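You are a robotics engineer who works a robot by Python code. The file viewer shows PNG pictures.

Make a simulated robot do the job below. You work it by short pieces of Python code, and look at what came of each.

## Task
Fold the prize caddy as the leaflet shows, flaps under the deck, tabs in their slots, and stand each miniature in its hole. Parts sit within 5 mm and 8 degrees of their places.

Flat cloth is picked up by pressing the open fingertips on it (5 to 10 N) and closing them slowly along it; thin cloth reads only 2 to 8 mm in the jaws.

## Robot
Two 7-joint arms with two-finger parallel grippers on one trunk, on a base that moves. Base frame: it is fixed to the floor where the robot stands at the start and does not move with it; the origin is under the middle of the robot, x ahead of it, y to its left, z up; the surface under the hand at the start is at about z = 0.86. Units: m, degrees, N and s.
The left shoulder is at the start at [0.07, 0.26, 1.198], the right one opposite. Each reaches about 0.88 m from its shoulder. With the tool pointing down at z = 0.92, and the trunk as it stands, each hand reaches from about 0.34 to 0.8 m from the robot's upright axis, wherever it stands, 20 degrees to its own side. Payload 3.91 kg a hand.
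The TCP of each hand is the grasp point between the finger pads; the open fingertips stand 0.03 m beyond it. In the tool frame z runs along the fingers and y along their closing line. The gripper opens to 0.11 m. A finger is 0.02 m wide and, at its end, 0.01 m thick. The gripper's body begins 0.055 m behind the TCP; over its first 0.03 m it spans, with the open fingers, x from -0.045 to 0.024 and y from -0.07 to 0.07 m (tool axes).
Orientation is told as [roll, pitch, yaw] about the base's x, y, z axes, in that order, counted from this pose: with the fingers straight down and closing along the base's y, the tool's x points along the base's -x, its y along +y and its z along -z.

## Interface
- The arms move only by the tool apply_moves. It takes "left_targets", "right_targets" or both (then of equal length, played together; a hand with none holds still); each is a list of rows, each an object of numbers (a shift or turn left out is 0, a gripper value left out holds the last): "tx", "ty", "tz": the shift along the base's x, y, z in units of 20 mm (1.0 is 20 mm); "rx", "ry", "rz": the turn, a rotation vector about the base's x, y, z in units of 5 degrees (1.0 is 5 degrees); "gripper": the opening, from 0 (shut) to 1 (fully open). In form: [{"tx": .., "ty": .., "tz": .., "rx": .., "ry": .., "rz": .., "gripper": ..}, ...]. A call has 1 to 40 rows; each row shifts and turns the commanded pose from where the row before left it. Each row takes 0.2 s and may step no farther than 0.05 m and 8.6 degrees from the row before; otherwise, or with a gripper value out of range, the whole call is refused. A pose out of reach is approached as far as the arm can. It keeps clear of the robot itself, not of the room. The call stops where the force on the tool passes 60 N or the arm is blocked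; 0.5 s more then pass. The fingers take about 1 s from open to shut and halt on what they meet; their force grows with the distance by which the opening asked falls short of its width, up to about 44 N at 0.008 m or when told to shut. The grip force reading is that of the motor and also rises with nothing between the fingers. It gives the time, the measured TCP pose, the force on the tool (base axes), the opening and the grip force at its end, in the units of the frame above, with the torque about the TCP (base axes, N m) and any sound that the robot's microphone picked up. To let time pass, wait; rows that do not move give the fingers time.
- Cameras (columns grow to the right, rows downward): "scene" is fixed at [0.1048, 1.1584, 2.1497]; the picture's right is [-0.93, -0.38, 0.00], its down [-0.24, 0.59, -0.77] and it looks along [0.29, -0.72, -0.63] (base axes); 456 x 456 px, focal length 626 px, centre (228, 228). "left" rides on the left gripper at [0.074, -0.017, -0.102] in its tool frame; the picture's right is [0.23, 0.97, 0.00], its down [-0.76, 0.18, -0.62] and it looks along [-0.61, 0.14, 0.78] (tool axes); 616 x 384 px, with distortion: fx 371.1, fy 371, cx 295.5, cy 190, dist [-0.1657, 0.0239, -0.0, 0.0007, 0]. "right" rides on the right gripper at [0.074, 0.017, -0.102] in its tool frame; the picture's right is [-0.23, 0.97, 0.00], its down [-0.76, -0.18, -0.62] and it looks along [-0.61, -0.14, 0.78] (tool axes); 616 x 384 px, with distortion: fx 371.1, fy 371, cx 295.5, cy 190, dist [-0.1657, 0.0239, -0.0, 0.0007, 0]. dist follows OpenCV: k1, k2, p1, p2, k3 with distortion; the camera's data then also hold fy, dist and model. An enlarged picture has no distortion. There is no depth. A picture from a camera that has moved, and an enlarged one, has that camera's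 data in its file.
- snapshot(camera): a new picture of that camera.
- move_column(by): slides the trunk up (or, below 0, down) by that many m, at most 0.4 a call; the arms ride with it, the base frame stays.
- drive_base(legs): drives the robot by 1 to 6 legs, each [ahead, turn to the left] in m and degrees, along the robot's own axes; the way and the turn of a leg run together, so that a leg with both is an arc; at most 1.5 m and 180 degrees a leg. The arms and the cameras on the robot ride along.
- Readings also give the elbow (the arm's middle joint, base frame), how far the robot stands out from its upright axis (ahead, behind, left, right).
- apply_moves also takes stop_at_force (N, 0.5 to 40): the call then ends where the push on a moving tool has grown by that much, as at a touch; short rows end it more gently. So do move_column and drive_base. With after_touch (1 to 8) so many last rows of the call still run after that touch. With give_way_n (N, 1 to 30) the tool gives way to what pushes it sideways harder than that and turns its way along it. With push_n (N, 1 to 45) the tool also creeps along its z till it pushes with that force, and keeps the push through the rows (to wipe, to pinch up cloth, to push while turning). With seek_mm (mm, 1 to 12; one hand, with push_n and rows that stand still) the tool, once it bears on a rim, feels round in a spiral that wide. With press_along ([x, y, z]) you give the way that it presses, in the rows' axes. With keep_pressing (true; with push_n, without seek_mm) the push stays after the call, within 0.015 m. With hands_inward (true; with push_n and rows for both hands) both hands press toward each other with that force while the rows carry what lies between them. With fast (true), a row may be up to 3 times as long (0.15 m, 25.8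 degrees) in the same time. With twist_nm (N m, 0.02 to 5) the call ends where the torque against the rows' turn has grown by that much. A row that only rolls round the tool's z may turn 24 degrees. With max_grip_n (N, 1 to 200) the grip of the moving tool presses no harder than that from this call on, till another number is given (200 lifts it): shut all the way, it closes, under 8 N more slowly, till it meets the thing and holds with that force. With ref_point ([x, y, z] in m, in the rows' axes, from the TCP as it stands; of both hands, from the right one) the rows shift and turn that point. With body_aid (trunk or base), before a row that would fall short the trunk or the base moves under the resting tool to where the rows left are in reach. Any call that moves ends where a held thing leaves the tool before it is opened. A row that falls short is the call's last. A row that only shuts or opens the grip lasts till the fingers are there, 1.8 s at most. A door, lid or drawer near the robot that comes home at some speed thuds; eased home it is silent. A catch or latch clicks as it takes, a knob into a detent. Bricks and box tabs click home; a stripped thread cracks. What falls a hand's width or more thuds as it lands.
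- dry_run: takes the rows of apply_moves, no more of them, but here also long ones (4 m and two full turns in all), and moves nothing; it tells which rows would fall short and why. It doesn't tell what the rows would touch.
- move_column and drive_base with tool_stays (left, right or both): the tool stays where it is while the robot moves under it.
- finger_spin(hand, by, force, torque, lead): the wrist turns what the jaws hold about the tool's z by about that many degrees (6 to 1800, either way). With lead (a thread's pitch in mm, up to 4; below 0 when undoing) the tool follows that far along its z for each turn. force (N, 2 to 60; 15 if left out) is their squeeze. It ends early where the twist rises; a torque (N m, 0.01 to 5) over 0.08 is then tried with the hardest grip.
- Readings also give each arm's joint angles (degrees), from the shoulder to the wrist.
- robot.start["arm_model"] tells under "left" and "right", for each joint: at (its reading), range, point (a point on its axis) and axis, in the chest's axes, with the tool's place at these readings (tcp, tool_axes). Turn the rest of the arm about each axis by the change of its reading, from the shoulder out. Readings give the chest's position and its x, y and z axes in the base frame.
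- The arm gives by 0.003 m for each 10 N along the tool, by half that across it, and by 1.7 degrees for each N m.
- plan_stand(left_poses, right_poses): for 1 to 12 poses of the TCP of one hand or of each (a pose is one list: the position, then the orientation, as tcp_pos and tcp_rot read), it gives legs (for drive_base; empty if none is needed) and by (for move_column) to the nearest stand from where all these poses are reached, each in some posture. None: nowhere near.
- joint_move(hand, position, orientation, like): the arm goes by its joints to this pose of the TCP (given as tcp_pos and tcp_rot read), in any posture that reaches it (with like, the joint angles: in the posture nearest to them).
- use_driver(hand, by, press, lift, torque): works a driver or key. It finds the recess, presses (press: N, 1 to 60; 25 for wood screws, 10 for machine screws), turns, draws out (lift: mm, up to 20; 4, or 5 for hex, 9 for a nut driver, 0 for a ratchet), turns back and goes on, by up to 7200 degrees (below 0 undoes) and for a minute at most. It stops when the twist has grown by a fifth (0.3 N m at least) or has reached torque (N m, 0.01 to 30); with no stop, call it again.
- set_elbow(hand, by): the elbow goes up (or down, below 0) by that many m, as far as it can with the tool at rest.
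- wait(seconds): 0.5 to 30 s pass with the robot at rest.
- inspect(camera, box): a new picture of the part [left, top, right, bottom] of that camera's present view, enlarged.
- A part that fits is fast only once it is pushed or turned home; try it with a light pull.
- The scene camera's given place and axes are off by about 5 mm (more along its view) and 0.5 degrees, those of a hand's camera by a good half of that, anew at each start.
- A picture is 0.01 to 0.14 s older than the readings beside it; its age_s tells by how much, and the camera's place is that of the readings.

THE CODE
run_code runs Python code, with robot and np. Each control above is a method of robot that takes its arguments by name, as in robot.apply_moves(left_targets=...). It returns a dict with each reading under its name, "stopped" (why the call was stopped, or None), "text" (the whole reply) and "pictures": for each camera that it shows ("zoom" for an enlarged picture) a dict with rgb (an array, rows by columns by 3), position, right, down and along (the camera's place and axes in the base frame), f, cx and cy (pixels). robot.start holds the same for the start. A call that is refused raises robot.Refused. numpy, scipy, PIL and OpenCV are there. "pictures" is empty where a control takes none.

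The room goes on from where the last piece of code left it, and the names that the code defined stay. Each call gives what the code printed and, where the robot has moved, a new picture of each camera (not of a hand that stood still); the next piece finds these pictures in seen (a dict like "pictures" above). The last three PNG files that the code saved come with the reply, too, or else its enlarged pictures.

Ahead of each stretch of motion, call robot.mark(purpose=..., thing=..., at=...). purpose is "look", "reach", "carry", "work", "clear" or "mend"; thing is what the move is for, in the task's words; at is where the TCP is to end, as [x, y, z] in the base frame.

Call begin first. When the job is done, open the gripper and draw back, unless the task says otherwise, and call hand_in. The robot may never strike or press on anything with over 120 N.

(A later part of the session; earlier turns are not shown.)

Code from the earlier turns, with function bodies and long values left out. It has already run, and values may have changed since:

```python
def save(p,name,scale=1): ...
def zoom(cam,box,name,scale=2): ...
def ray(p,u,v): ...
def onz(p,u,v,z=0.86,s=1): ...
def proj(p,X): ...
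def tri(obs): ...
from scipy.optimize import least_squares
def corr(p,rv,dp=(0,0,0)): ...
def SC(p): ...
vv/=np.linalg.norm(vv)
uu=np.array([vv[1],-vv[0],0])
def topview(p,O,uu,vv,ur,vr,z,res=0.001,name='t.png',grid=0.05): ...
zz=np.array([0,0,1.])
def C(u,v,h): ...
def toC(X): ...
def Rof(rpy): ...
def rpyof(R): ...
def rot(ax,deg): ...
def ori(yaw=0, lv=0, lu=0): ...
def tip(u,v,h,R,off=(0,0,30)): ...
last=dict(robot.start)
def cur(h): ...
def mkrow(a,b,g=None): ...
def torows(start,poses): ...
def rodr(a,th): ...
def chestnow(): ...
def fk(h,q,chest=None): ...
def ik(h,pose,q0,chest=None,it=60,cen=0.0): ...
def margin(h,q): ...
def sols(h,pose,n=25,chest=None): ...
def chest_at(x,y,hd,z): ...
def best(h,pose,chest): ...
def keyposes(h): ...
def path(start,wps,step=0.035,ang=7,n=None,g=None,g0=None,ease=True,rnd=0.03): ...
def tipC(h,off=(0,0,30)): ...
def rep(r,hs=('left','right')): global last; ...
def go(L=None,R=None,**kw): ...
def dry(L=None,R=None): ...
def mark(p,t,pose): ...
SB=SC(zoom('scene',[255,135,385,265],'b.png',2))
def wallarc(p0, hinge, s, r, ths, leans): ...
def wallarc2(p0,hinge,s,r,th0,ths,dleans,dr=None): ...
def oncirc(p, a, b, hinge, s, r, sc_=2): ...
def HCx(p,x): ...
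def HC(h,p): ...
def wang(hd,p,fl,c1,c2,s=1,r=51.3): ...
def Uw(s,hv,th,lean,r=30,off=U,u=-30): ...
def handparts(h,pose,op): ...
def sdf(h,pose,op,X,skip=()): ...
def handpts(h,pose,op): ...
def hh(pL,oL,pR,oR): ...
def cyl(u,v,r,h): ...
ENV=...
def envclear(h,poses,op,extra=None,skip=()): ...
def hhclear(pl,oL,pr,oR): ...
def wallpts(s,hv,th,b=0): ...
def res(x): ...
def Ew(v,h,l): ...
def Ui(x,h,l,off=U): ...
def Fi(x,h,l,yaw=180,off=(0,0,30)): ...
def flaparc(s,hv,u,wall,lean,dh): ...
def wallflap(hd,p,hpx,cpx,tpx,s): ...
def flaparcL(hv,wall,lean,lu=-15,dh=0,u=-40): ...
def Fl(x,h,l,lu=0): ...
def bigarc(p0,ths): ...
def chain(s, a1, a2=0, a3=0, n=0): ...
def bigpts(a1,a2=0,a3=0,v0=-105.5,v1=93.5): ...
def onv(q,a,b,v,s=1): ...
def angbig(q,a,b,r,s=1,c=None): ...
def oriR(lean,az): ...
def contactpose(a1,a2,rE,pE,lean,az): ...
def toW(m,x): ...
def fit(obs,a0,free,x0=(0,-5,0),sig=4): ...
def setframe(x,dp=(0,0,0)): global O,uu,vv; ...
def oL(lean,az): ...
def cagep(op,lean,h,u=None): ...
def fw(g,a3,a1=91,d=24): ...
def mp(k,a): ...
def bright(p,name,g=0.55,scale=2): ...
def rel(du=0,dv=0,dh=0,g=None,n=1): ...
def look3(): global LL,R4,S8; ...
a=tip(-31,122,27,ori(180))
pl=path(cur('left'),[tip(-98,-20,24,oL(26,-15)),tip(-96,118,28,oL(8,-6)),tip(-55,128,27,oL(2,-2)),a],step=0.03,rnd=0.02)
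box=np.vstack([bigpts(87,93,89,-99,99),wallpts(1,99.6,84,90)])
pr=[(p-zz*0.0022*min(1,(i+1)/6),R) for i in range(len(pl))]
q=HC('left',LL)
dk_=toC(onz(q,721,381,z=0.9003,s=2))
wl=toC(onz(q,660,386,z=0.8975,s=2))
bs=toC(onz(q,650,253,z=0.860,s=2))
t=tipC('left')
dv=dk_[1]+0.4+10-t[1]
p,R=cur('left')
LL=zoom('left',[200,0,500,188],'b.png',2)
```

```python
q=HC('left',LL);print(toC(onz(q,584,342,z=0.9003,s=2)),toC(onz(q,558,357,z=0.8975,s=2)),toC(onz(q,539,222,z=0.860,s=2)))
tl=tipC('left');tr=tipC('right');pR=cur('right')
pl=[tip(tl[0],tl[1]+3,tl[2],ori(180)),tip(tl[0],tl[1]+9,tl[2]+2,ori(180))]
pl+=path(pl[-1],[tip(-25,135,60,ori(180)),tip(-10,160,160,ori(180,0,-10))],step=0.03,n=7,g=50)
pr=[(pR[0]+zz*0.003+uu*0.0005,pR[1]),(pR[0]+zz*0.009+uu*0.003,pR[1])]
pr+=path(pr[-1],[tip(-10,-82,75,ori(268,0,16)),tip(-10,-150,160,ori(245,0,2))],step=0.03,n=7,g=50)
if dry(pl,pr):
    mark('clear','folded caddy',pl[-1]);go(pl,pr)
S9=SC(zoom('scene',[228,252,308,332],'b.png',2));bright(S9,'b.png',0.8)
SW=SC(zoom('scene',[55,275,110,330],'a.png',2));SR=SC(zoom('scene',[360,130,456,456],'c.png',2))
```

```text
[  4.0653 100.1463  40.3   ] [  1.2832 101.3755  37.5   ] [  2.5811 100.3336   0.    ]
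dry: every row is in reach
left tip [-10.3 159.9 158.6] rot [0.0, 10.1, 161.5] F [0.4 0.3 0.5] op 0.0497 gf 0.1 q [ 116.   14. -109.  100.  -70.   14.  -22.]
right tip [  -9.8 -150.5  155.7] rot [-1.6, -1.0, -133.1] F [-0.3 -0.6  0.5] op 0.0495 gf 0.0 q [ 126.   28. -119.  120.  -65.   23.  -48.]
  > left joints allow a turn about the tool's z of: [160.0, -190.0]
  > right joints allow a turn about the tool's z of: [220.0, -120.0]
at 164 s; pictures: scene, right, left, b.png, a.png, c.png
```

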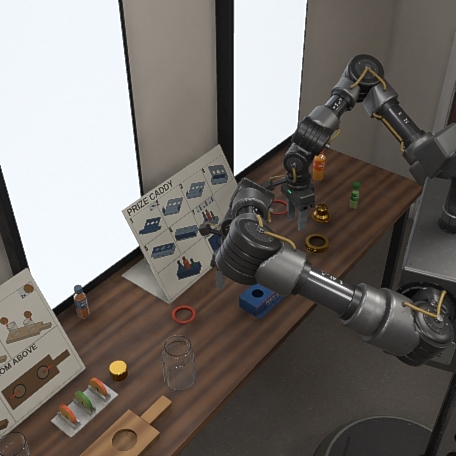

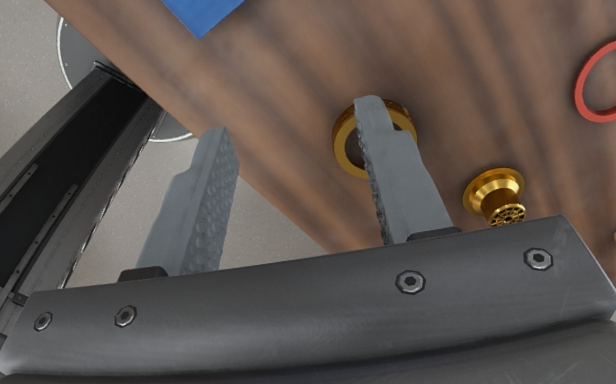

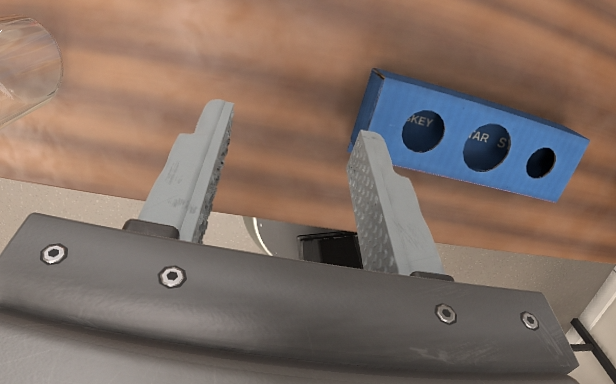

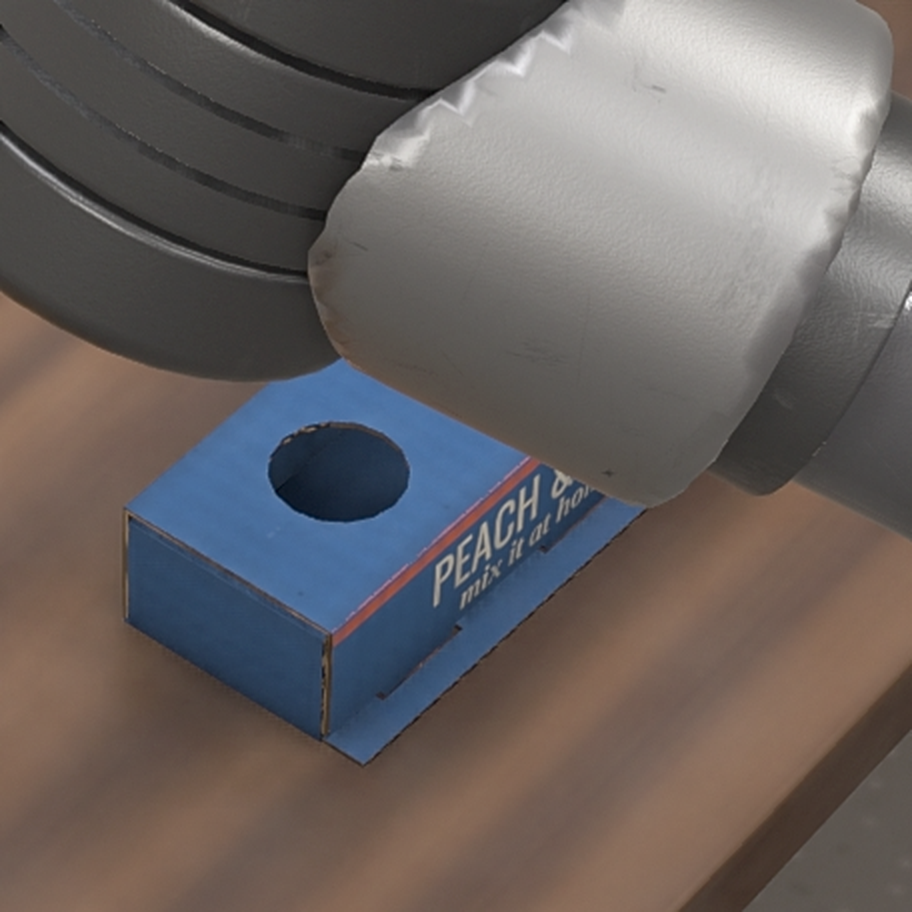

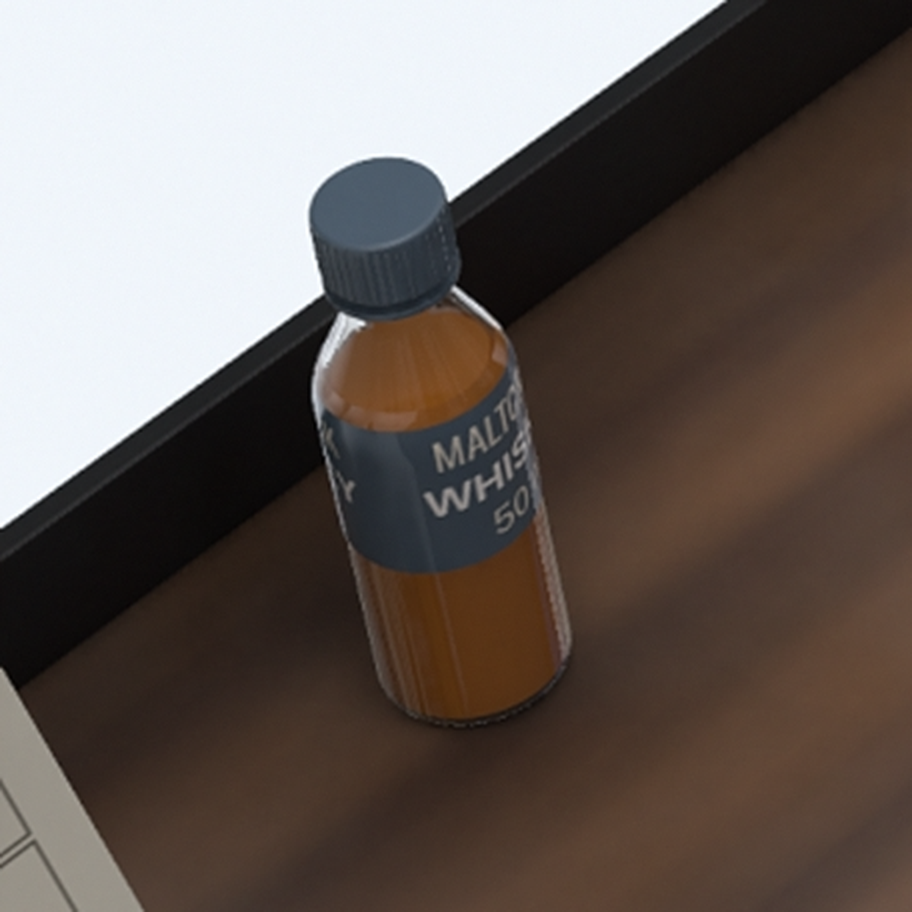

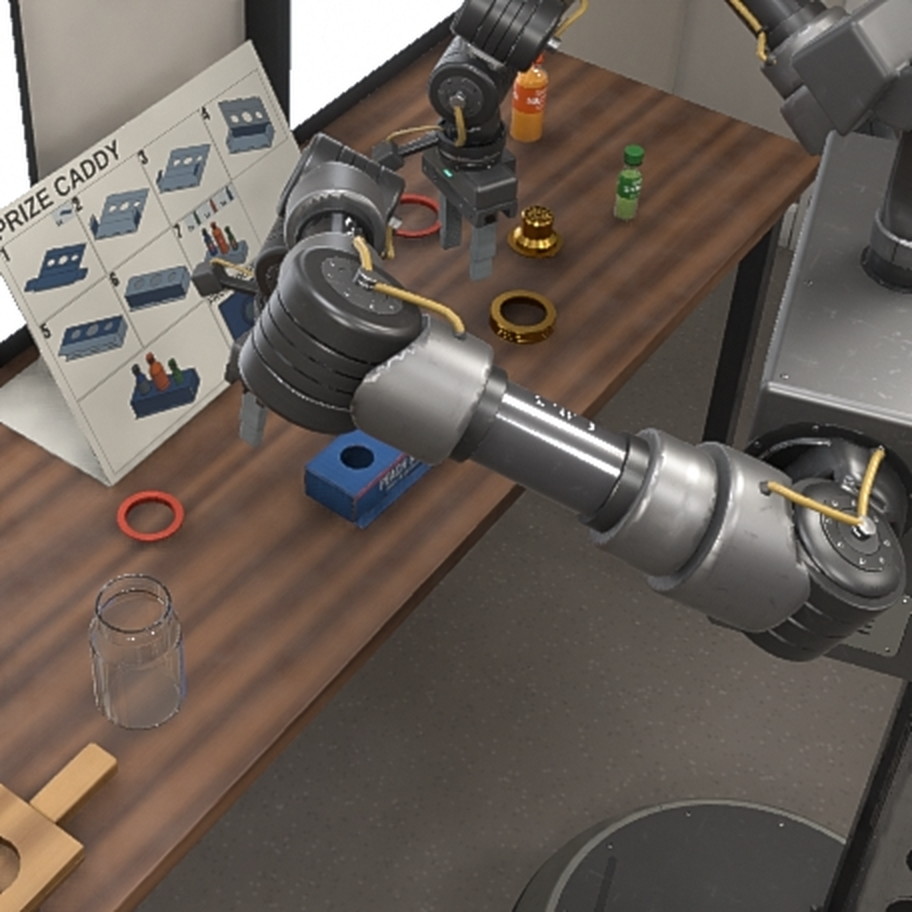

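```python
setframe([0,0,0])
def bottle(q,base,top,wpx,cpx):
    B=onz(q,*base,s=2);o,d=ray(q,top[0]/2,top[1]/2)
    t=((B-o)[:2]@d[:2])/(d[:2]@d[:2]);T=o+t*d
    print(np.round(toC(B),1),'top',np.round(toC(T),1),'dia',round(wpx/2/q['f']*((B-o)@q['along'])*1000,1),'cap',round(cpx/2/q['f']*((T-o)@q['along'])*1000,1));return B,T
BW=bottle(SW,(475,662),(379,204),196,140)
BN=bottle(SB,(442,299),(462,90),80,46)
BS=bottle(SB,(690.5,503),(714,342),55,47)
q=HC('right',robot.start['pictures']['right']);X,e=tri([(q,68.5,122),(SB,231,45)]);print('nectar top',toC(X),e)
LC=zoom('left',[330,55,616,225],'a.png',2)
for nm,B in(('syrup',BS),('nectar',BN)):
    u,v,h=toC(B[1])
    for yaw in(180,135,90): print(nm,yaw,best('right',tip(u,v,h-18,ori(yaw)),chestnow()))
u,v,h=toC(BW[1])
for (x,y,hd) in((0.06,-0.008,-16),(0.09,-0.012,-16),(0.1,-0.008,-10)):
  for ln in(30,40):
    ch=chest_at(x,y,hd,last['chest position'][2])
    print(x,hd,ln,best('left',tip(u,v,h-9,oL(ln,10),off=(0,0,16)),ch),[round(best('left',tip(-32,57,h-9,oL(ln,az),off=(0,0,16)),ch)[0]) for az in(10,-20,-50,-80)])
print(last['chest position'],last['stands out'])
```

```text
[320.9 385.4  -0. ] top [320.5 384.8 107.4] dia 32.8 cap 22.5
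[ 166.4 -579.9   -0. ] top [ 167.4 -579.4  125. ] dia 40.8 cap 22.6
[ -18.7 -508.6   -0. ] top [ -18.  -508.3   94.6] dia 26.4 cap 21.9
nectar top [ 172.3631 -595.6195  113.0383] [0.0037, 0.0037]
syrup 180 (-1, None)
syrup 135 (-1, None)
syrup 90 (-1, None)
nectar 180 (np.float64(5.610356617293533), array([ 115.7018,   53.9898, -138.4049,   50.3581,  -78.3896,   28.543 ,
        -80.7066]))
nectar 135 (np.float64(5.48464865066498), array([ 115.6181,   54.0071, -138.195 ,   50.2732,  -78.5154,   28.4316,
        -35.8018]))
nectar 90 (np.float64(5.4843905736548635), array([ 115.6083,   53.9969, -138.1953,   50.2526,  -78.5156,   28.4415,
          9.1895]))
0.06 -16 30 (np.float64(24.279413242555798), array([ 92.7502,  33.83  , -96.943 ,  44.0448, -59.7206,  -4.9597,
       -70.0186])) [2, -1, 2, 11]
0.06 -16 40 (np.float64(31.20299563081182), array([ 85.9867,  42.356 , -85.6094,  60.7861, -52.797 , -20.2908,
       -70.0094])) [-1, -1, 0, 11]
0.09 -16 30 (np.float64(23.796692700057484), array([ 94.3428,  40.2185, -98.8372,  59.4758, -60.2033,  -8.6741,
       -61.7932])) [-1, -1, -1, 5]
0.09 -16 40 (np.float64(29.82494910162169), array([ 86.6629,  47.0478, -87.4799,  71.8513, -54.1751, -23.0964,
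       -63.6598])) [-1, -1, -1, 5]
0.1 -10 30 (np.float64(24.194476827560734), array([ 93.6466,  29.7905, -98.4888,  52.5259, -59.8055,  -6.9821,
       -63.7309])) [2, -1, 1, 10]
0.1 -10 40 (np.float64(30.16141588866538), array([ 86.8608,  37.2586, -87.4608,  66.4921, -53.8386, -22.4775,
       -65.2737])) [-1, -1, -1, 9]
[0.0001, -0.0004, 1.1982] [0.623, 0.284, 0.388, 0.492]
at 164 s; pictures: a.png
```

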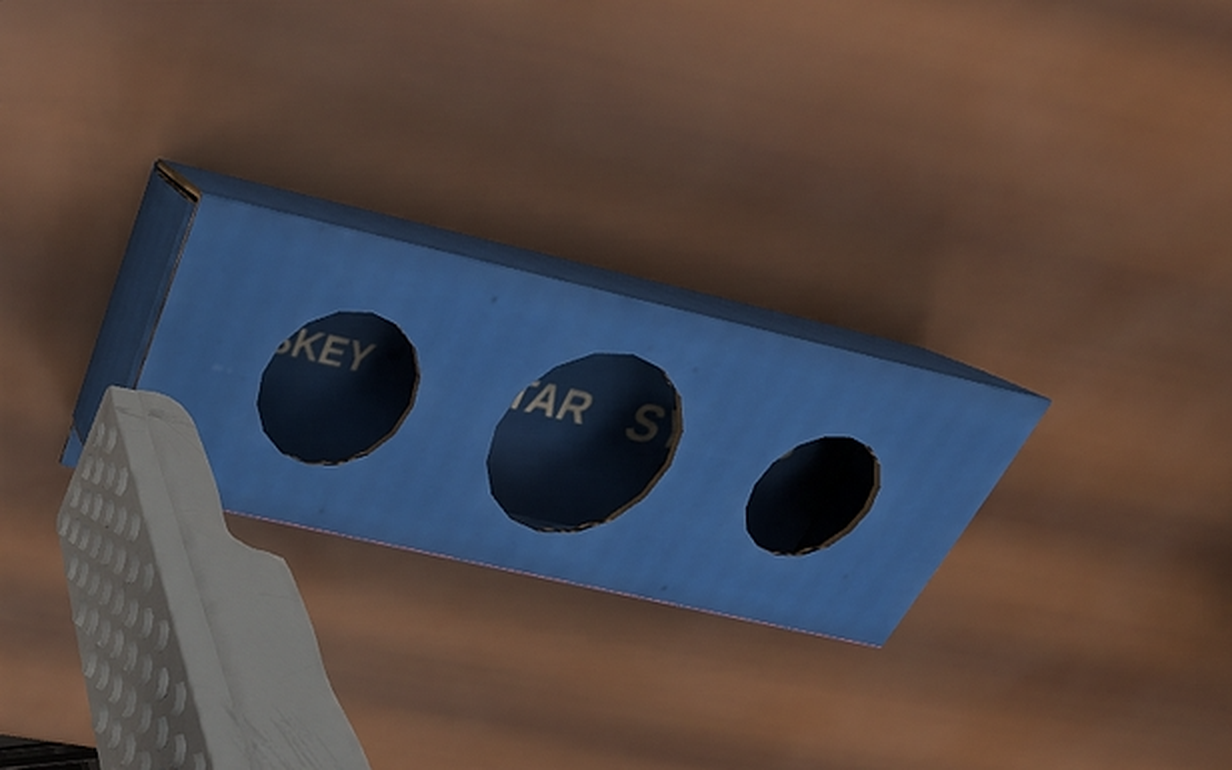

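```python
q=HC('left',LC)
HO={k:onz(q,*px,z=0.9003,s=2) for k,px in dict(W=(338.5,388),N=(585,442),S=(813,496)).items()};print({k:np.round(toC(v),1) for k,v in HO.items()})
def bb(h,ps,ch=None):
    s=sols(h,ps,8,ch);s=[q for q in s if q[1]<90 and q[2]<0]
    return round(margin(h,s[0])) if s else -1
for nm,B,k in(('syrup',BS,'S'),('nectar',BN,'N')):
    u,v,h=toC(B[1]);hu,hv,_=toC(HO[k])
    for ln in(0,15,25):
        print(nm,ln,'pick',{az:bb('right',tip(u,v,h-9,oL(ln,az),off=(0,0,18))) for az in(0,-45,-90,45,90)},'place',{az:bb('right',tip(hu,hv,h+35,oL(ln,az),off=(0,0,18))) for az in(0,45,90)})
u,v,h=toC(BW[1]);hu,hv,_=toC(HO['W'])
for (x,y,hd) in((0,0,-25),(0.03,-0.006,-22),(0.05,-0.009,-20)):
  for ln in(20,30):
    ch=chest_at(x,y,hd,1.198)
    print(x,hd,ln,bb('left',tip(u,v,h-9,oL(ln,14),off=(0,0,18)),ch),[bb('left',tip(hu,hv,h+35,oL(ln,az),off=(0,0,18)),ch) for az in(14,-20,-50,-80)])
```

```text
{'W': array([-31.7,  49.2,  40.3]), 'N': array([-34.1,  -9.1,  40.3]), 'S': array([-37.5, -66.7,  40.3])}
syrup 0 pick {0: -1, -45: -1, -90: -1, 45: -1, 90: -1} place {0: -1, 45: 23, 90: 23}
syrup 15 pick {0: -1, -45: -1, -90: -1, 45: -1, 90: -1} place {0: -1, 45: 16, 90: 21}
syrup 25 pick {0: -1, -45: -1, -90: -1, 45: -1, 90: -1} place {0: 13, 45: 9, 90: 18}
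nectar 0 pick {0: -1, -45: -1, -90: 6, 45: 7, 90: -1} place {0: 23, 45: 23, 90: 23}
nectar 15 pick {0: -1, -45: 6, -90: 4, 45: -1, 90: 0} place {0: -1, 45: -1, 90: 26}
nectar 25 pick {0: 13, -45: 6, -90: -1, 45: 14, 90: -1} place {0: 19, 45: -1, 90: 25}
0 -25 20 -1 [-1, 6, 9, 16]
0 -25 30 28 [-1, 0, 4, 14]
0.03 -22 20 0 [-1, 3, 6, 13]
0.03 -22 30 23 [1, -1, 1, 11]
0.05 -20 20 14 [-1, -1, 4, 10]
0.05 -20 30 23 [0, -1, 0, 8]
at 164 s; pictures: none, as the robot has not moved
```

```python
def bq(h,ps,ch,seeds):
    b=-1
    for q0 in seeds:
        q,e=ik(h,ps,q0,ch,it=70,cen=20)
        if e<1: b=max(b,margin(h,q))
    return round(b)
SDR=[[105,35,-120,100,-60,10,-30],[90,50,-100,70,-50,0,-60]];SDL=[[90,35,-95,50,-55,0,-70],[100,10,-110,110,-55,-20,0]]
uw,vw,hw=toC(BW[1]);us,vs,hs=toC(BS[1]);un,vn,hn=toC(BN[1])
HU={k:toC(v) for k,v in HO.items()}
for (d,hd) in((0.05,-18),(0.05,-24),(0.09,-18)):
  for z in(1.2,1.3,1.38):
    ch=chest_at(d*np.cos(np.radians(hd/2)),d*np.sin(np.radians(hd/2)),hd,z);G=(0,0,18)
    print(d,hd,z,'S',bq('right',tip(us,vs,hs+10,oL(0,0),G),ch,SDR),bq('right',tip(*HU['S'][:2],hs+35,oL(0,0),G),ch,SDR),
      'N',bq('right',tip(un,vn,hn+10,oL(0,0),G),ch,SDR),bq('right',tip(*HU['N'][:2],hn+35,oL(0,0),G),ch,SDR),
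      'W',[(ln,bq('left',tip(uw,vw,hw-9,oL(ln,14),G),ch,SDL),[bq('left',tip(*HU['W'][:2],hw+35,oL(ln,az),G),ch,SDL) for az in(0,-80)]) for ln in(30,42)])
```

```text
0.05 -18 1.2 S 11 19 N 6 11 W [(30, 23, [0, 11]), (42, 32, [-1, 9])]
0.05 -18 1.3 S 15 17 N 15 9 W [(30, 32, [4, 15]), (42, 44, [-1, 15])]
0.05 -18 1.38 S 19 16 N 20 8 W [(30, 18, [10, 22]), (42, 44, [-1, 24])]
0.05 -24 1.2 S 14 12 N -1 4 W [(30, 23, [-1, 5]), (42, 31, [-1, 4])]
0.05 -24 1.3 S 17 10 N 2 2 W [(30, 31, [-1, 9]), (42, 44, [-1, 10])]
0.05 -24 1.38 S 20 10 N -1 1 W [(30, 36, [3, 17]), (42, 54, [-1, 19])]
0.09 -18 1.2 S 8 19 N 11 12 W [(30, 23, [-1, 2]), (42, 30, [-1, 1])]
0.09 -18 1.3 S 13 16 N 15 9 W [(30, 30, [-1, 7]), (42, 42, [-1, 8])]
0.09 -18 1.38 S 18 16 N 18 8 W [(30, 38, [5, 15]), (42, 54, [-1, 17])]
at 164 s; pictures: none, as the robot has not moved
```

```python
p,R=cur('right');pe=rot(zz,-17)@(p+zz*0.14)+np.array([0.04,-0.006,0])
mark('reach','the three miniatures',(pe,R))
rep(robot.move_column(by=0.14))
rep(robot.drive_base(legs=[[0.04,-17]]));print(last['robot x, y, heading'],last['chest position'])
G=(0,0,18)
for yaw in(180,225,270):
    print(yaw);dry(R=[tip(un,vn,hn+45,ori(yaw),G),tip(un,vn,hn-6,ori(yaw),G),tip(un-20,vn+30,hn+60,ori(yaw),G),tip(*HU['N'][:2],hn+50,ori(yaw),G),tip(*HU['N'][:2],hn-4,ori(yaw),G),tip(*HU['N'][:2],hn+40,ori(yaw),G),tip(us,vs,hs+45,ori(yaw),G),tip(us,vs,hs-6,ori(yaw),G),tip(us,vs,hs+55,ori(yaw),G),tip(*HU['S'][:2],hs+45,ori(yaw),G),tip(*HU['S'][:2],hs-4,ori(yaw),G)])
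```

```text
left tip [ -8.  158.7 298.5] rot [0.0, 10.0, 161.5] F [-0.1  1.1 -0.6] op 0.0497 gf 0.0 q [ 117.   14. -110.  101.  -69.   14.  -21.]
right tip [ -18.1 -151.7  296.1] rot [-1.6, -1.0, -133.1] F [ 0.7  1.2 -0.1] op 0.0495 gf 0.1 q [ 126.   28. -120.  120.  -64.   24.  -48.]
left tip [ 77.7   8.2 299.7] rot [0.0, 10.1, 144.6] F [-0.6  0.1 -0.7] op 0.0497 gf 0.1 q [ 117.   14. -109.  100.  -69.   14.  -22.]
right tip [ -21.6 -285.6  297.9] rot [-1.7, -1.1, -150.1] F [-0.4  0.3 -0.9] op 0.0495 gf 0.0 q [ 126.   28. -119.  120.  -64.   24.  -48.]
[0.0378, -0.0107, -16.9] [0.0389, -0.004, 1.3385]
180
dry: every row is in reach
225
dry: every row is in reach
270
dry: every row is in reach
at 168 s; pictures: scene, right, left
```

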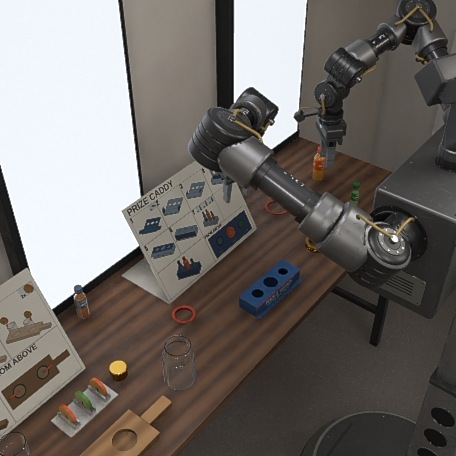

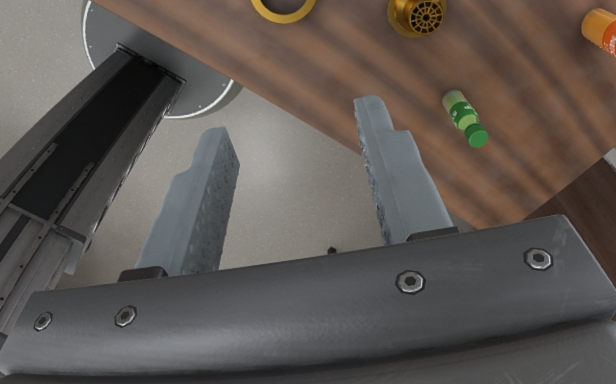

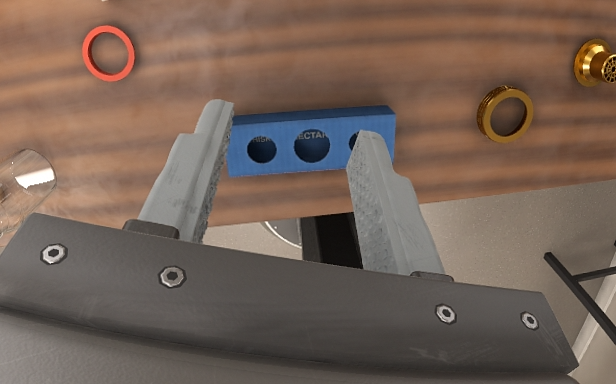

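```python
RS0=zoom('right',[420,75,520,160],'c.png',2)
SCD=SC(zoom('scene',[232,252,308,328],'d.png',2))
RW=oL(35,8)
aL=tip(uw,vw,hw-8,RW,(0,0,18+55));aR=tip(us,vs-5,hs+35,ori(180),G)
pl=path(cur('left'),[tip(130,260,290,oL(25,0),G),tip(uw,vw,hw-8,RW,(0,0,18+140)),aL],step=0.04,rnd=0.05,g=50)
pr=path(cur('right'),[tip(us,vs+10,hs+100,ori(190),G),aR],n=len(pl),g=50)
envclear('left',pl,50);envclear('right',pr,50)
if dry(pl,pr):
    mark('reach','syrup miniature (and whiskey miniature)',aR);go(pl,pr)
print(toC(last['left_elbow']))
LW=zoom('left',[150,0,450,188],'a.png',2);RS=zoom('right',[150,0,450,188],'b.png',2)
```

```text
left clear {'whiskey': (34, 'finger', 14)}
right clear {'syrup': (20, 'finger', 14)}
dry: every row is in reach
left tip [298.5 380.3 135.2] rot [0.0, 34.9, 171.5] F [0.5 0.2 1.1] op 0.0497 gf 0.0 q [  91.   39. -121.   59.  -35.   -4.  -55.]
right tip [ -17.  -514.6  116.7] rot [0.0, -0.1, 163.9] F [-0.1 -0.9  0.2] op 0.0495 gf 0.1 q [ 102.   58. -124.  106.  -66.   -0.  -44.]
  > left joints allow a turn about the tool's z of: [130.0, -360.0]
  > right joints allow a turn about the tool's z of: [220.0, -130.0]
[-81.8705 392.6214 471.6   ]
at 172 s; pictures: scene, right, left, d.png, a.png, b.png
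```

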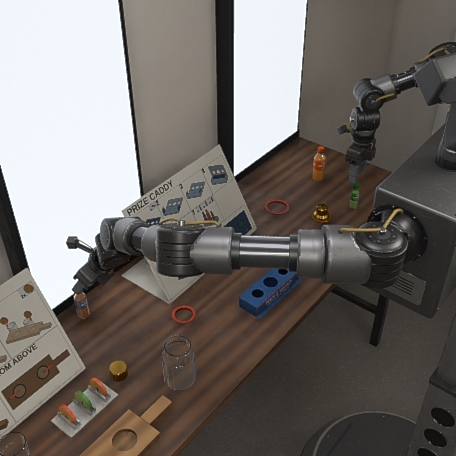

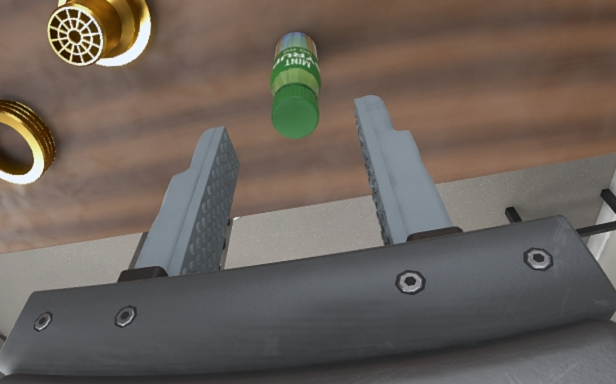

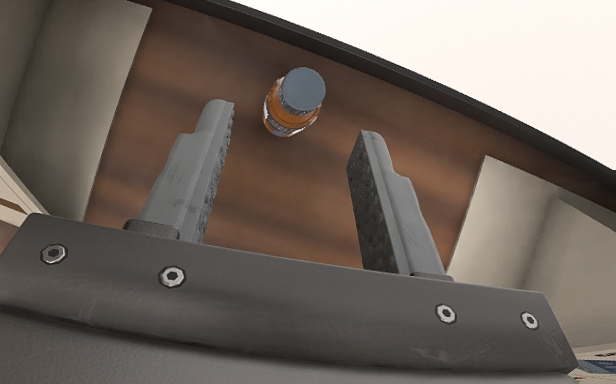

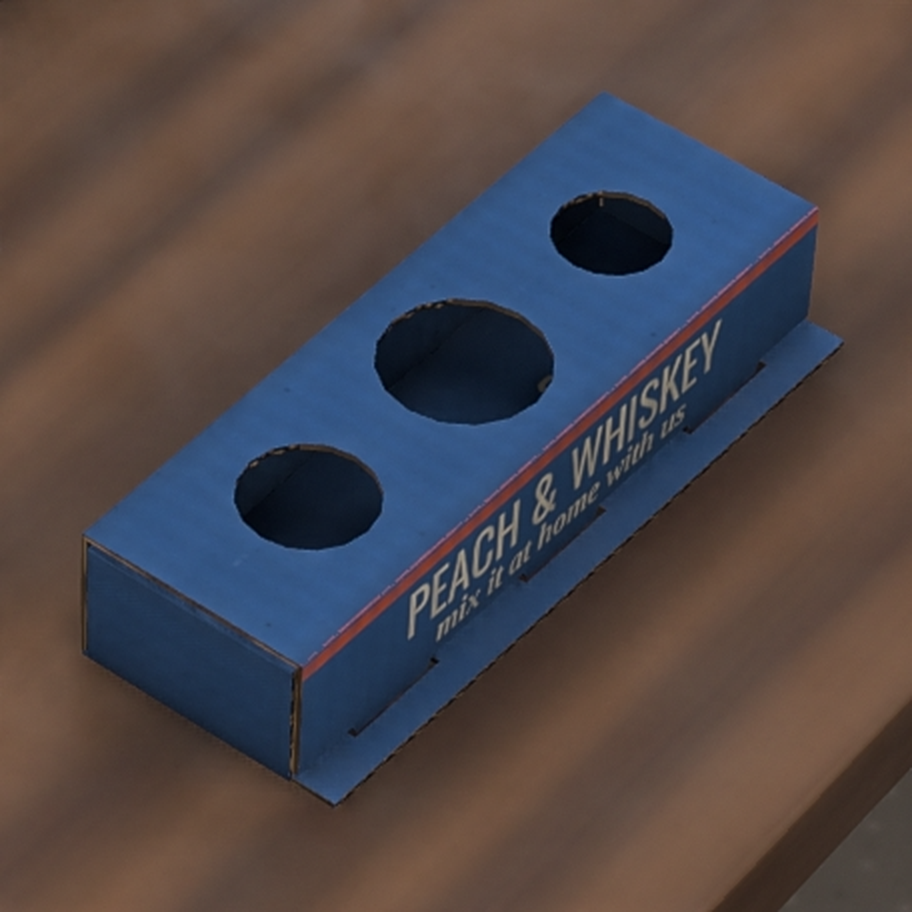

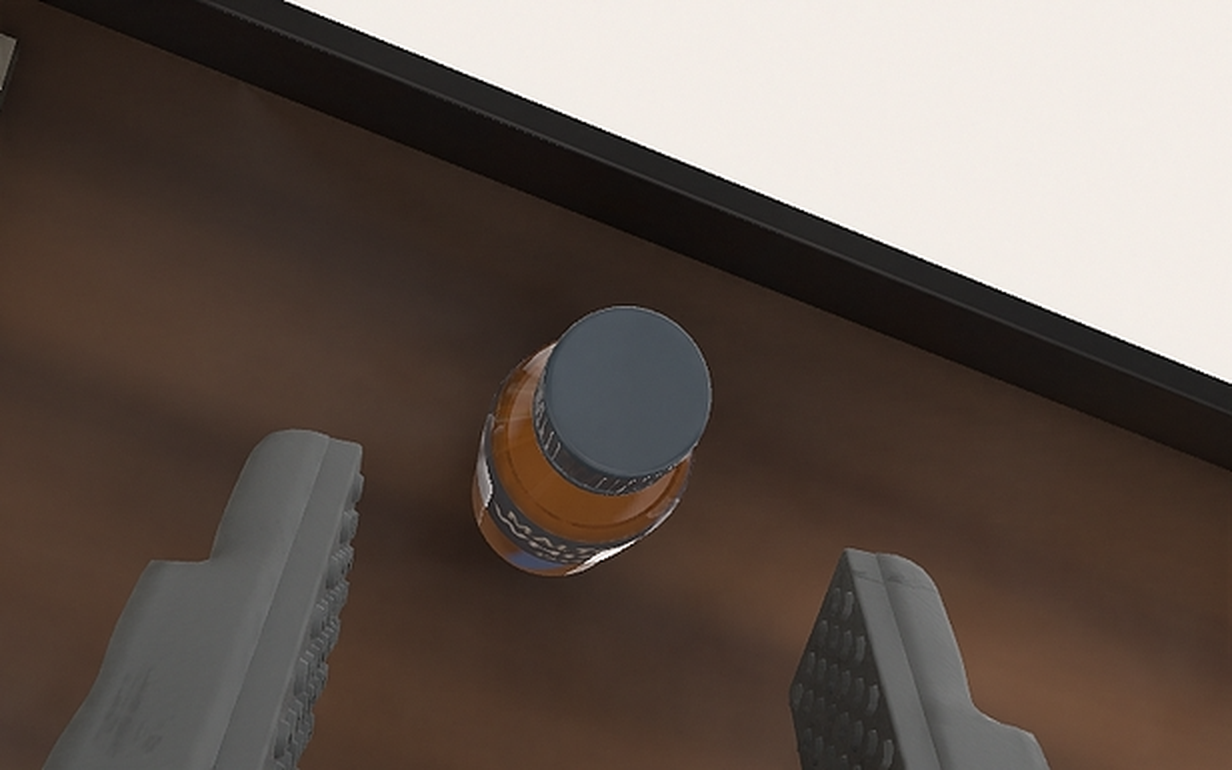

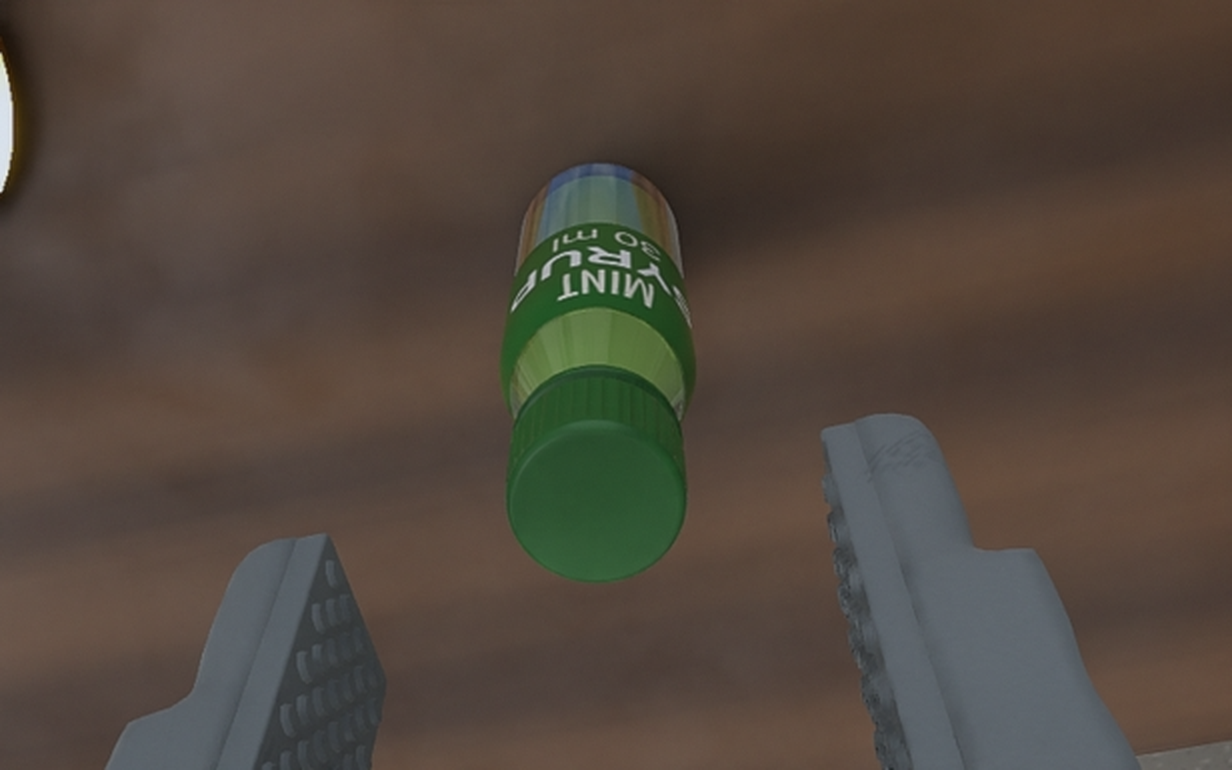

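```python
def circ(q,pxs,z):
    X=np.array([toC(onz(q,a,b,z=z,s=2))[:2] for a,b in pxs])
    s=least_squares(lambda x:np.linalg.norm(X-x[:2],axis=1)-x[2],np.r_[X.mean(0),12]);return s.x
q=HC('right',RS)
cS=circ(q,[(507,503),(687,497),(597,420),(600,582)],0.86+0.094);print(cS,circ(q,[(599,163),(545,183),(655,186),(521,228),(678,230)],0.862))
q=HC('left',LW)
cW=circ(q,[(545,392),(711,390),(628,306),(628,476)],0.86+0.107);print(cW,circ(q,[(550,576),(497,555),(476,518),(590,566)],0.862))
g=tip(cS[0],cS[1],77,ori(180))
mark('reach','syrup miniature',g)
pr=path(cur('right'),[tip(cS[0],cS[1],100,ori(180)),g],step=0.014,g=38)
go(R=pr+[g+(0,),g],max_grip_n=22)
RS2=zoom('right',[150,0,450,188],'b.png',2);gS=cur('right')
```

```text
[ -23.0125 -513.051    10.8111] [ -22.1233 -512.9644   13.7005]
[322.7551 381.7203  10.5505] [321.868  381.9521  15.442 ]
left tip [298.6 380.  135.5] rot [0.0, 34.9, 171.5] F [ 0.7  0.7 -0.3] op 0.0497 gf 0.0 q [  91.   39. -121.   59.  -35.   -4.  -55.]
right tip [ -22.5 -513.1   76.9] rot [0.1, 0.4, 163.4] F [ 0.3 -0.5  1. ] op 0.0206 gf 20.8 q [  96.   57. -124.  105.  -61.   -4.  -44.]
  > left_mean force: [-0.08, 0.08, 0.26]
  > right_mean force: [0.05, 0.29, 0.62]
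  > right joints allow a turn about the tool's z of: [220.0, -130.0]
at 174 s; pictures: scene, right, b.png
```

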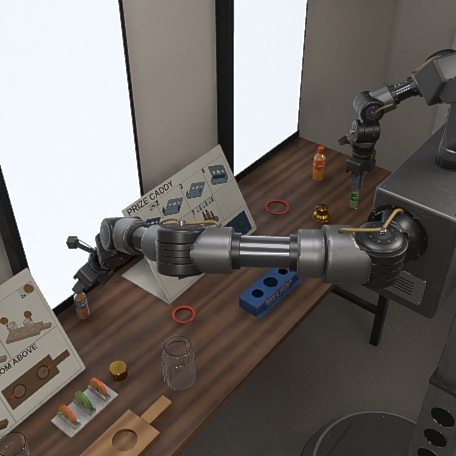

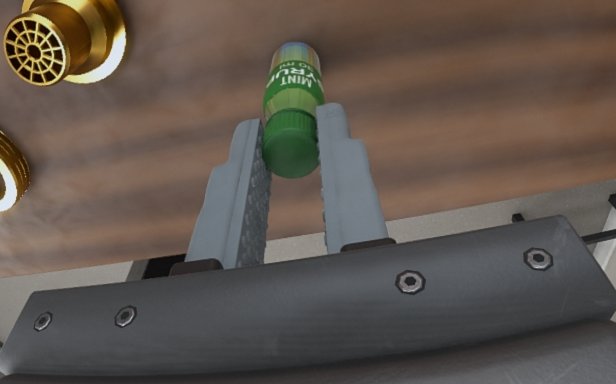

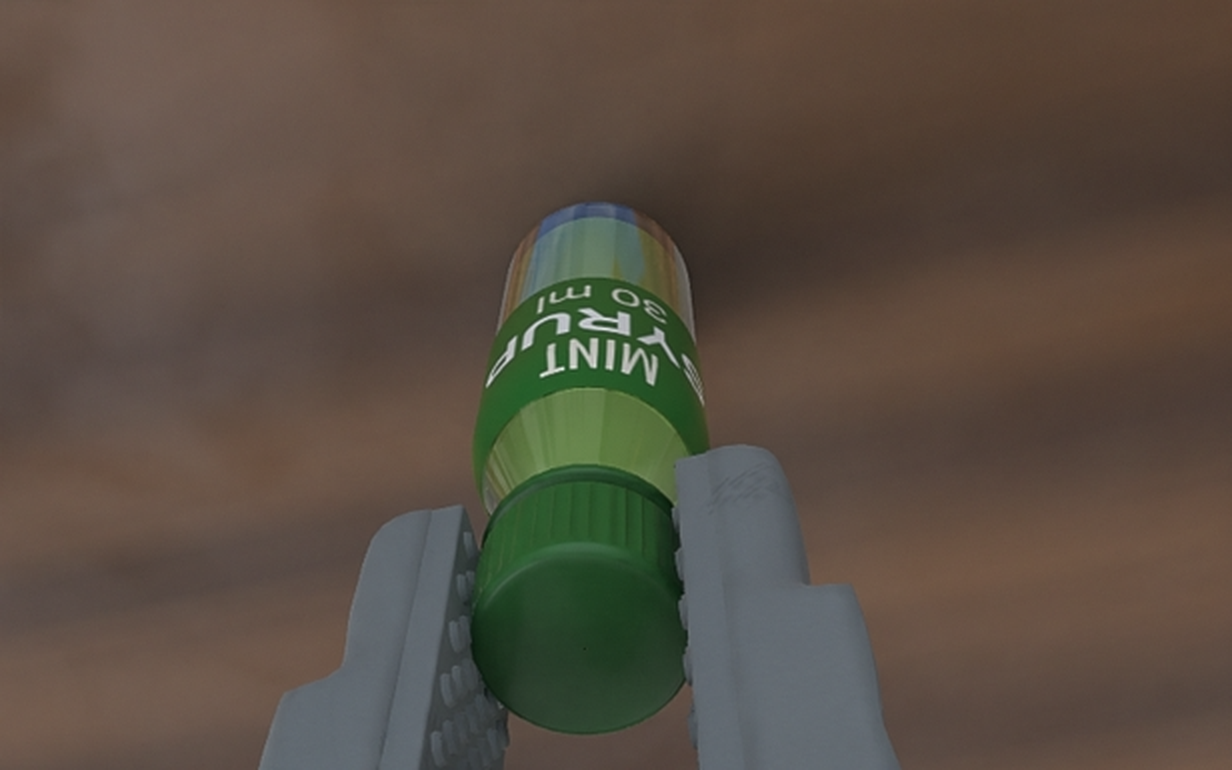

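```python
import inspect as _i
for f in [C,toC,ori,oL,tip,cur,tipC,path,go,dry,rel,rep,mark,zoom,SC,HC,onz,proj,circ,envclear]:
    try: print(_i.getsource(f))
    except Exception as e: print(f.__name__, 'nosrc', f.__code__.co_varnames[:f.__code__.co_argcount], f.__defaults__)
print(tipC('right'), tipC('left'))
print(ENV)
print(HU)
```

```text
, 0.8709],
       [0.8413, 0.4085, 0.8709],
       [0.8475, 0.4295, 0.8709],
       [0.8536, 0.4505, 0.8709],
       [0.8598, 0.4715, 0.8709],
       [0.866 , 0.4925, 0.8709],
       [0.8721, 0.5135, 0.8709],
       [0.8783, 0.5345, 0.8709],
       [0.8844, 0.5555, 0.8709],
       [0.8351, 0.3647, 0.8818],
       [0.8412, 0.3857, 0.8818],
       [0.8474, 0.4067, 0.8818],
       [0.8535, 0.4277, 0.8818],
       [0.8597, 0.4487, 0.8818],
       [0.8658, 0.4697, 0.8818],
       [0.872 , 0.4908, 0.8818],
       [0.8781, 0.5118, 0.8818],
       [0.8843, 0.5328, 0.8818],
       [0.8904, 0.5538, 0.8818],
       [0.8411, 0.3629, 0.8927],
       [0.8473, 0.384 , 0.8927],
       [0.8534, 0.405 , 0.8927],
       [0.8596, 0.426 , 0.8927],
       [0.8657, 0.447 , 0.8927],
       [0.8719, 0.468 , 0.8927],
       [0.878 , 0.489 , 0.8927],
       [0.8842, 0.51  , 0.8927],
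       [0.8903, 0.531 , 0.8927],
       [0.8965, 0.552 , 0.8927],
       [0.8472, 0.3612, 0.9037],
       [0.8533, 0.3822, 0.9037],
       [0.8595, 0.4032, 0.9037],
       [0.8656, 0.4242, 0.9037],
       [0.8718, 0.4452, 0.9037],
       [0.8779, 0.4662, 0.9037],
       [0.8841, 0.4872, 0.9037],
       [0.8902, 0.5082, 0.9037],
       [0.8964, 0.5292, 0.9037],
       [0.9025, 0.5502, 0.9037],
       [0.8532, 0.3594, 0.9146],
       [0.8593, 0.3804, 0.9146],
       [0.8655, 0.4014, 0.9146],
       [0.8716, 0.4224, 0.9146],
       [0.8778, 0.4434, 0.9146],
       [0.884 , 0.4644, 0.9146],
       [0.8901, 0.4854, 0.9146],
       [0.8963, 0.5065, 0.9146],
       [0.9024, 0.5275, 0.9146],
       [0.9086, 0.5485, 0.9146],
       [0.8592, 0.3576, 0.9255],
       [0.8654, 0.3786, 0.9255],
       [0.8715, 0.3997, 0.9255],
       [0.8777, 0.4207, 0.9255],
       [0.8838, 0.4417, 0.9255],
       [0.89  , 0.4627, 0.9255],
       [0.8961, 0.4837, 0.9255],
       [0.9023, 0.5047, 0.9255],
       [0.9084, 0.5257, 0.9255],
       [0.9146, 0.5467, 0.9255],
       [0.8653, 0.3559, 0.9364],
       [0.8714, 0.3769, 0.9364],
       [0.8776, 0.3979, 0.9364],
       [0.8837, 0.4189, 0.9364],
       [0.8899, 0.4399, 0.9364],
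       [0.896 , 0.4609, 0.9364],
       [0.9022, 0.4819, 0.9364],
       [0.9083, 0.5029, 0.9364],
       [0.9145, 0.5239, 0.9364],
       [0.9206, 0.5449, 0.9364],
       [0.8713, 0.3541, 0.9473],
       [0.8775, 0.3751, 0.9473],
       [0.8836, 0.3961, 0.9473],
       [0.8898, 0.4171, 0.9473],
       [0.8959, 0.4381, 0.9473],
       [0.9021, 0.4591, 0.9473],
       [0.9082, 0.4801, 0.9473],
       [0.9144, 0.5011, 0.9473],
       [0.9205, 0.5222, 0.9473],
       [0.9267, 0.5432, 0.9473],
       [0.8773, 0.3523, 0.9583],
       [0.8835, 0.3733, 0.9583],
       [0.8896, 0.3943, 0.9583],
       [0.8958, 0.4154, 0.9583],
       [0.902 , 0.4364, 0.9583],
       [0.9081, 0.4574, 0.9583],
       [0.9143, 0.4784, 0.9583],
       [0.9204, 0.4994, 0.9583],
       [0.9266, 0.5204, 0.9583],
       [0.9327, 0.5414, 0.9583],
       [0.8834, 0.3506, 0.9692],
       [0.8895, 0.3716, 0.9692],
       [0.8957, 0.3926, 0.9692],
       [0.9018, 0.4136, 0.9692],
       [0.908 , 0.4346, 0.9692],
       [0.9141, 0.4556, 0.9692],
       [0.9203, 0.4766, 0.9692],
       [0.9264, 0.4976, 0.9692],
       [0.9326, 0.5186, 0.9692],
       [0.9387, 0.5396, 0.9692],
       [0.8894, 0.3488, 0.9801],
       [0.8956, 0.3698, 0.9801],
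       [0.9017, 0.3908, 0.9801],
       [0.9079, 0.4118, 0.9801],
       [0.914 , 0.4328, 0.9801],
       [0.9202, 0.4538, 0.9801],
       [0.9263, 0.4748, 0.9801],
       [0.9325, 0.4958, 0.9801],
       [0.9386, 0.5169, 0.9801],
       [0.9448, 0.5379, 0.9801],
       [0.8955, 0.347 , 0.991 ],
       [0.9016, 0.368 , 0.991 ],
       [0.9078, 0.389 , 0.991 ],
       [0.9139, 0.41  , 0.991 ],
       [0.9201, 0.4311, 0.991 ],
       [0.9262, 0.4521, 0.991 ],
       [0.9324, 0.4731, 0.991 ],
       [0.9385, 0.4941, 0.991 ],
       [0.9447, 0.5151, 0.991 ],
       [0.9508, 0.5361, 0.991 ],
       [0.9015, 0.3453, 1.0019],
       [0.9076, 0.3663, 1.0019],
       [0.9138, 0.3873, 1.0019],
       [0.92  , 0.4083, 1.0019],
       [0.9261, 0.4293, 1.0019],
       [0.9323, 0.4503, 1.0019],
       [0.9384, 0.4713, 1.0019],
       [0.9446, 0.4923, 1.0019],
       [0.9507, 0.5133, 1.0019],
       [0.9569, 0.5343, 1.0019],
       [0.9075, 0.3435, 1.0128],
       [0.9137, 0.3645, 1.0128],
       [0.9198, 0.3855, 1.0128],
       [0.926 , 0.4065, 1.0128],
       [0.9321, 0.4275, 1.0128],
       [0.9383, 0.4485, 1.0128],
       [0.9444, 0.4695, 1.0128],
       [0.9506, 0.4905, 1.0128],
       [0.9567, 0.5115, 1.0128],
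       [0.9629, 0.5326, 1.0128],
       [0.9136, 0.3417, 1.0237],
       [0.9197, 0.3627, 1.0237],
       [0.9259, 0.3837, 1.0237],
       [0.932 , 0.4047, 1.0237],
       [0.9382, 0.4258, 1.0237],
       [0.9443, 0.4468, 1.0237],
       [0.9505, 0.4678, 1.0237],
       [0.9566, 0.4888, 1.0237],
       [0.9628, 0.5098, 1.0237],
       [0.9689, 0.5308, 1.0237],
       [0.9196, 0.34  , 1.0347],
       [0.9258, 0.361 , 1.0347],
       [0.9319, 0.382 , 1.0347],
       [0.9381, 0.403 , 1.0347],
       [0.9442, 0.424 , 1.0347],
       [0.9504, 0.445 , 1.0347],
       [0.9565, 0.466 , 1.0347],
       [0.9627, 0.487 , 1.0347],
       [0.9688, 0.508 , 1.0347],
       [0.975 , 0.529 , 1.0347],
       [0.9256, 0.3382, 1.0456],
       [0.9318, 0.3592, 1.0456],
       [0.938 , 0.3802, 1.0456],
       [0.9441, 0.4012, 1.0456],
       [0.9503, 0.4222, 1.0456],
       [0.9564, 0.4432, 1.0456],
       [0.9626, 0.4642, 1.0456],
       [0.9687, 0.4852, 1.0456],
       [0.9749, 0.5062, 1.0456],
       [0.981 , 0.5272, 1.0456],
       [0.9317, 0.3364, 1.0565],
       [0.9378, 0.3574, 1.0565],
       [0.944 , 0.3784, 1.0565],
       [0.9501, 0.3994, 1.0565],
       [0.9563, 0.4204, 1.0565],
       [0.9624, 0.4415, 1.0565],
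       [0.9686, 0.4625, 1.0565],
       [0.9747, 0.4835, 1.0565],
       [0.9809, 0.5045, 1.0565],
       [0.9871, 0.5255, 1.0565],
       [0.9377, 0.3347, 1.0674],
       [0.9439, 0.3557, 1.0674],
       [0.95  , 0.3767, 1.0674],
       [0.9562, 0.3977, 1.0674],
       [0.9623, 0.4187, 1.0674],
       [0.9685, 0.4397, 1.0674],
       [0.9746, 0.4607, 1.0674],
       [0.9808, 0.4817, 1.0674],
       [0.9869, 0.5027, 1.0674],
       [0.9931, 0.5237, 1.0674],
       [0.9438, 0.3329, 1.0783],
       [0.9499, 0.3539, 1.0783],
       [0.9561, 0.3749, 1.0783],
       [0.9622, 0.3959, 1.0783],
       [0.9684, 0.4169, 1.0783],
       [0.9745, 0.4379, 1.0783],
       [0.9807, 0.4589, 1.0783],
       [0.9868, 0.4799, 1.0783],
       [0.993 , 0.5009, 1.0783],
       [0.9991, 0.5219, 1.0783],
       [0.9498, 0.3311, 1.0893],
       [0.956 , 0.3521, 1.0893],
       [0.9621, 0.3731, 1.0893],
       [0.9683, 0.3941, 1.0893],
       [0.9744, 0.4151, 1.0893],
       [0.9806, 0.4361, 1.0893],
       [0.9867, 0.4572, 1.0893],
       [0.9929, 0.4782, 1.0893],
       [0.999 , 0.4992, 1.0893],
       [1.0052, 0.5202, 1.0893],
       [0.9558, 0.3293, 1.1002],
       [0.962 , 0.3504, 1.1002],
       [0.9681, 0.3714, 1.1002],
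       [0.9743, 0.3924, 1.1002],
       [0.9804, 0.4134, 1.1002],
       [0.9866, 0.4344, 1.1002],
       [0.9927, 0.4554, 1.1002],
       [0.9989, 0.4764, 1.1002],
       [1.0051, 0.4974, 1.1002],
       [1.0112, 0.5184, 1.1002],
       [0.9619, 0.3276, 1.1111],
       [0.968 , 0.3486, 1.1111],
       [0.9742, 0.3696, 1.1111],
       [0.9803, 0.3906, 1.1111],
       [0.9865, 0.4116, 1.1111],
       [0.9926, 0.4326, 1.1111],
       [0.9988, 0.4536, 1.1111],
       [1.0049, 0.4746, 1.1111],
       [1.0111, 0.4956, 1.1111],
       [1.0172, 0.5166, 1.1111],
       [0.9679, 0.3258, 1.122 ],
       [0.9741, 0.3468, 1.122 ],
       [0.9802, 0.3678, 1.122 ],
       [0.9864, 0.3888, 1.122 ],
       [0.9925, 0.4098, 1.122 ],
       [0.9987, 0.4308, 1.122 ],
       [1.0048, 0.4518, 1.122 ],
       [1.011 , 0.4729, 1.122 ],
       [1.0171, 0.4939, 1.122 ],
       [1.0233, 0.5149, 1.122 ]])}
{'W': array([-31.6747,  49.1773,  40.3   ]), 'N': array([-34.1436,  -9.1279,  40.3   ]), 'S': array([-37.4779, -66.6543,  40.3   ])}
at 174 s; pictures: none, as the robot has not moved
```

```python
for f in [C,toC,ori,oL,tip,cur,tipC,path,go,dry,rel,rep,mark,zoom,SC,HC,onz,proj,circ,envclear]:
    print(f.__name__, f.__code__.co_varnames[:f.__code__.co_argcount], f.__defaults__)
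print(tipC('right'), tipC('left'))
print(list(ENV.keys()))
r=robot.snapshot(camera='scene'); 
from PIL import Image
Image.fromarray(r['pictures']['scene']['rgb']).resize((912,912),Image.LANCZOS).save('s.png')
r=robot.snapshot(camera='right'); 
Image.fromarray(r['pictures']['right']['rgb']).resize((1232,768),Image.LANCZOS).save('r.png')
print(r['text'][:1500])
```

```text
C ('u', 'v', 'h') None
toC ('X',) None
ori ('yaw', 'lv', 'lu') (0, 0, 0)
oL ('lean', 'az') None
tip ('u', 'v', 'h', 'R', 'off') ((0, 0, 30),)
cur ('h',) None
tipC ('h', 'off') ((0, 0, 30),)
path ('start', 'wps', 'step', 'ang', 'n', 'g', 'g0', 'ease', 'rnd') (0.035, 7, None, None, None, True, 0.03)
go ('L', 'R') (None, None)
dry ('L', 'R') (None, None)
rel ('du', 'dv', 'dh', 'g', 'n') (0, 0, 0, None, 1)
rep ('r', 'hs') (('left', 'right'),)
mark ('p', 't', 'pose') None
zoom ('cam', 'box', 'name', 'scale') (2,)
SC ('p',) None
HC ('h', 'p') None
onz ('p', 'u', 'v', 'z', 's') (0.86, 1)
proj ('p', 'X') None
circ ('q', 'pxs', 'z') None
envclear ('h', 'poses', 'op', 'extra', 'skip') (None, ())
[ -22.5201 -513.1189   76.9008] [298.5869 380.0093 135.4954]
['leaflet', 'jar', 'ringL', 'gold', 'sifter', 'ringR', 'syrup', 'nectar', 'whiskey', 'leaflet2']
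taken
at 174 s; pictures: s.png, r.png
```

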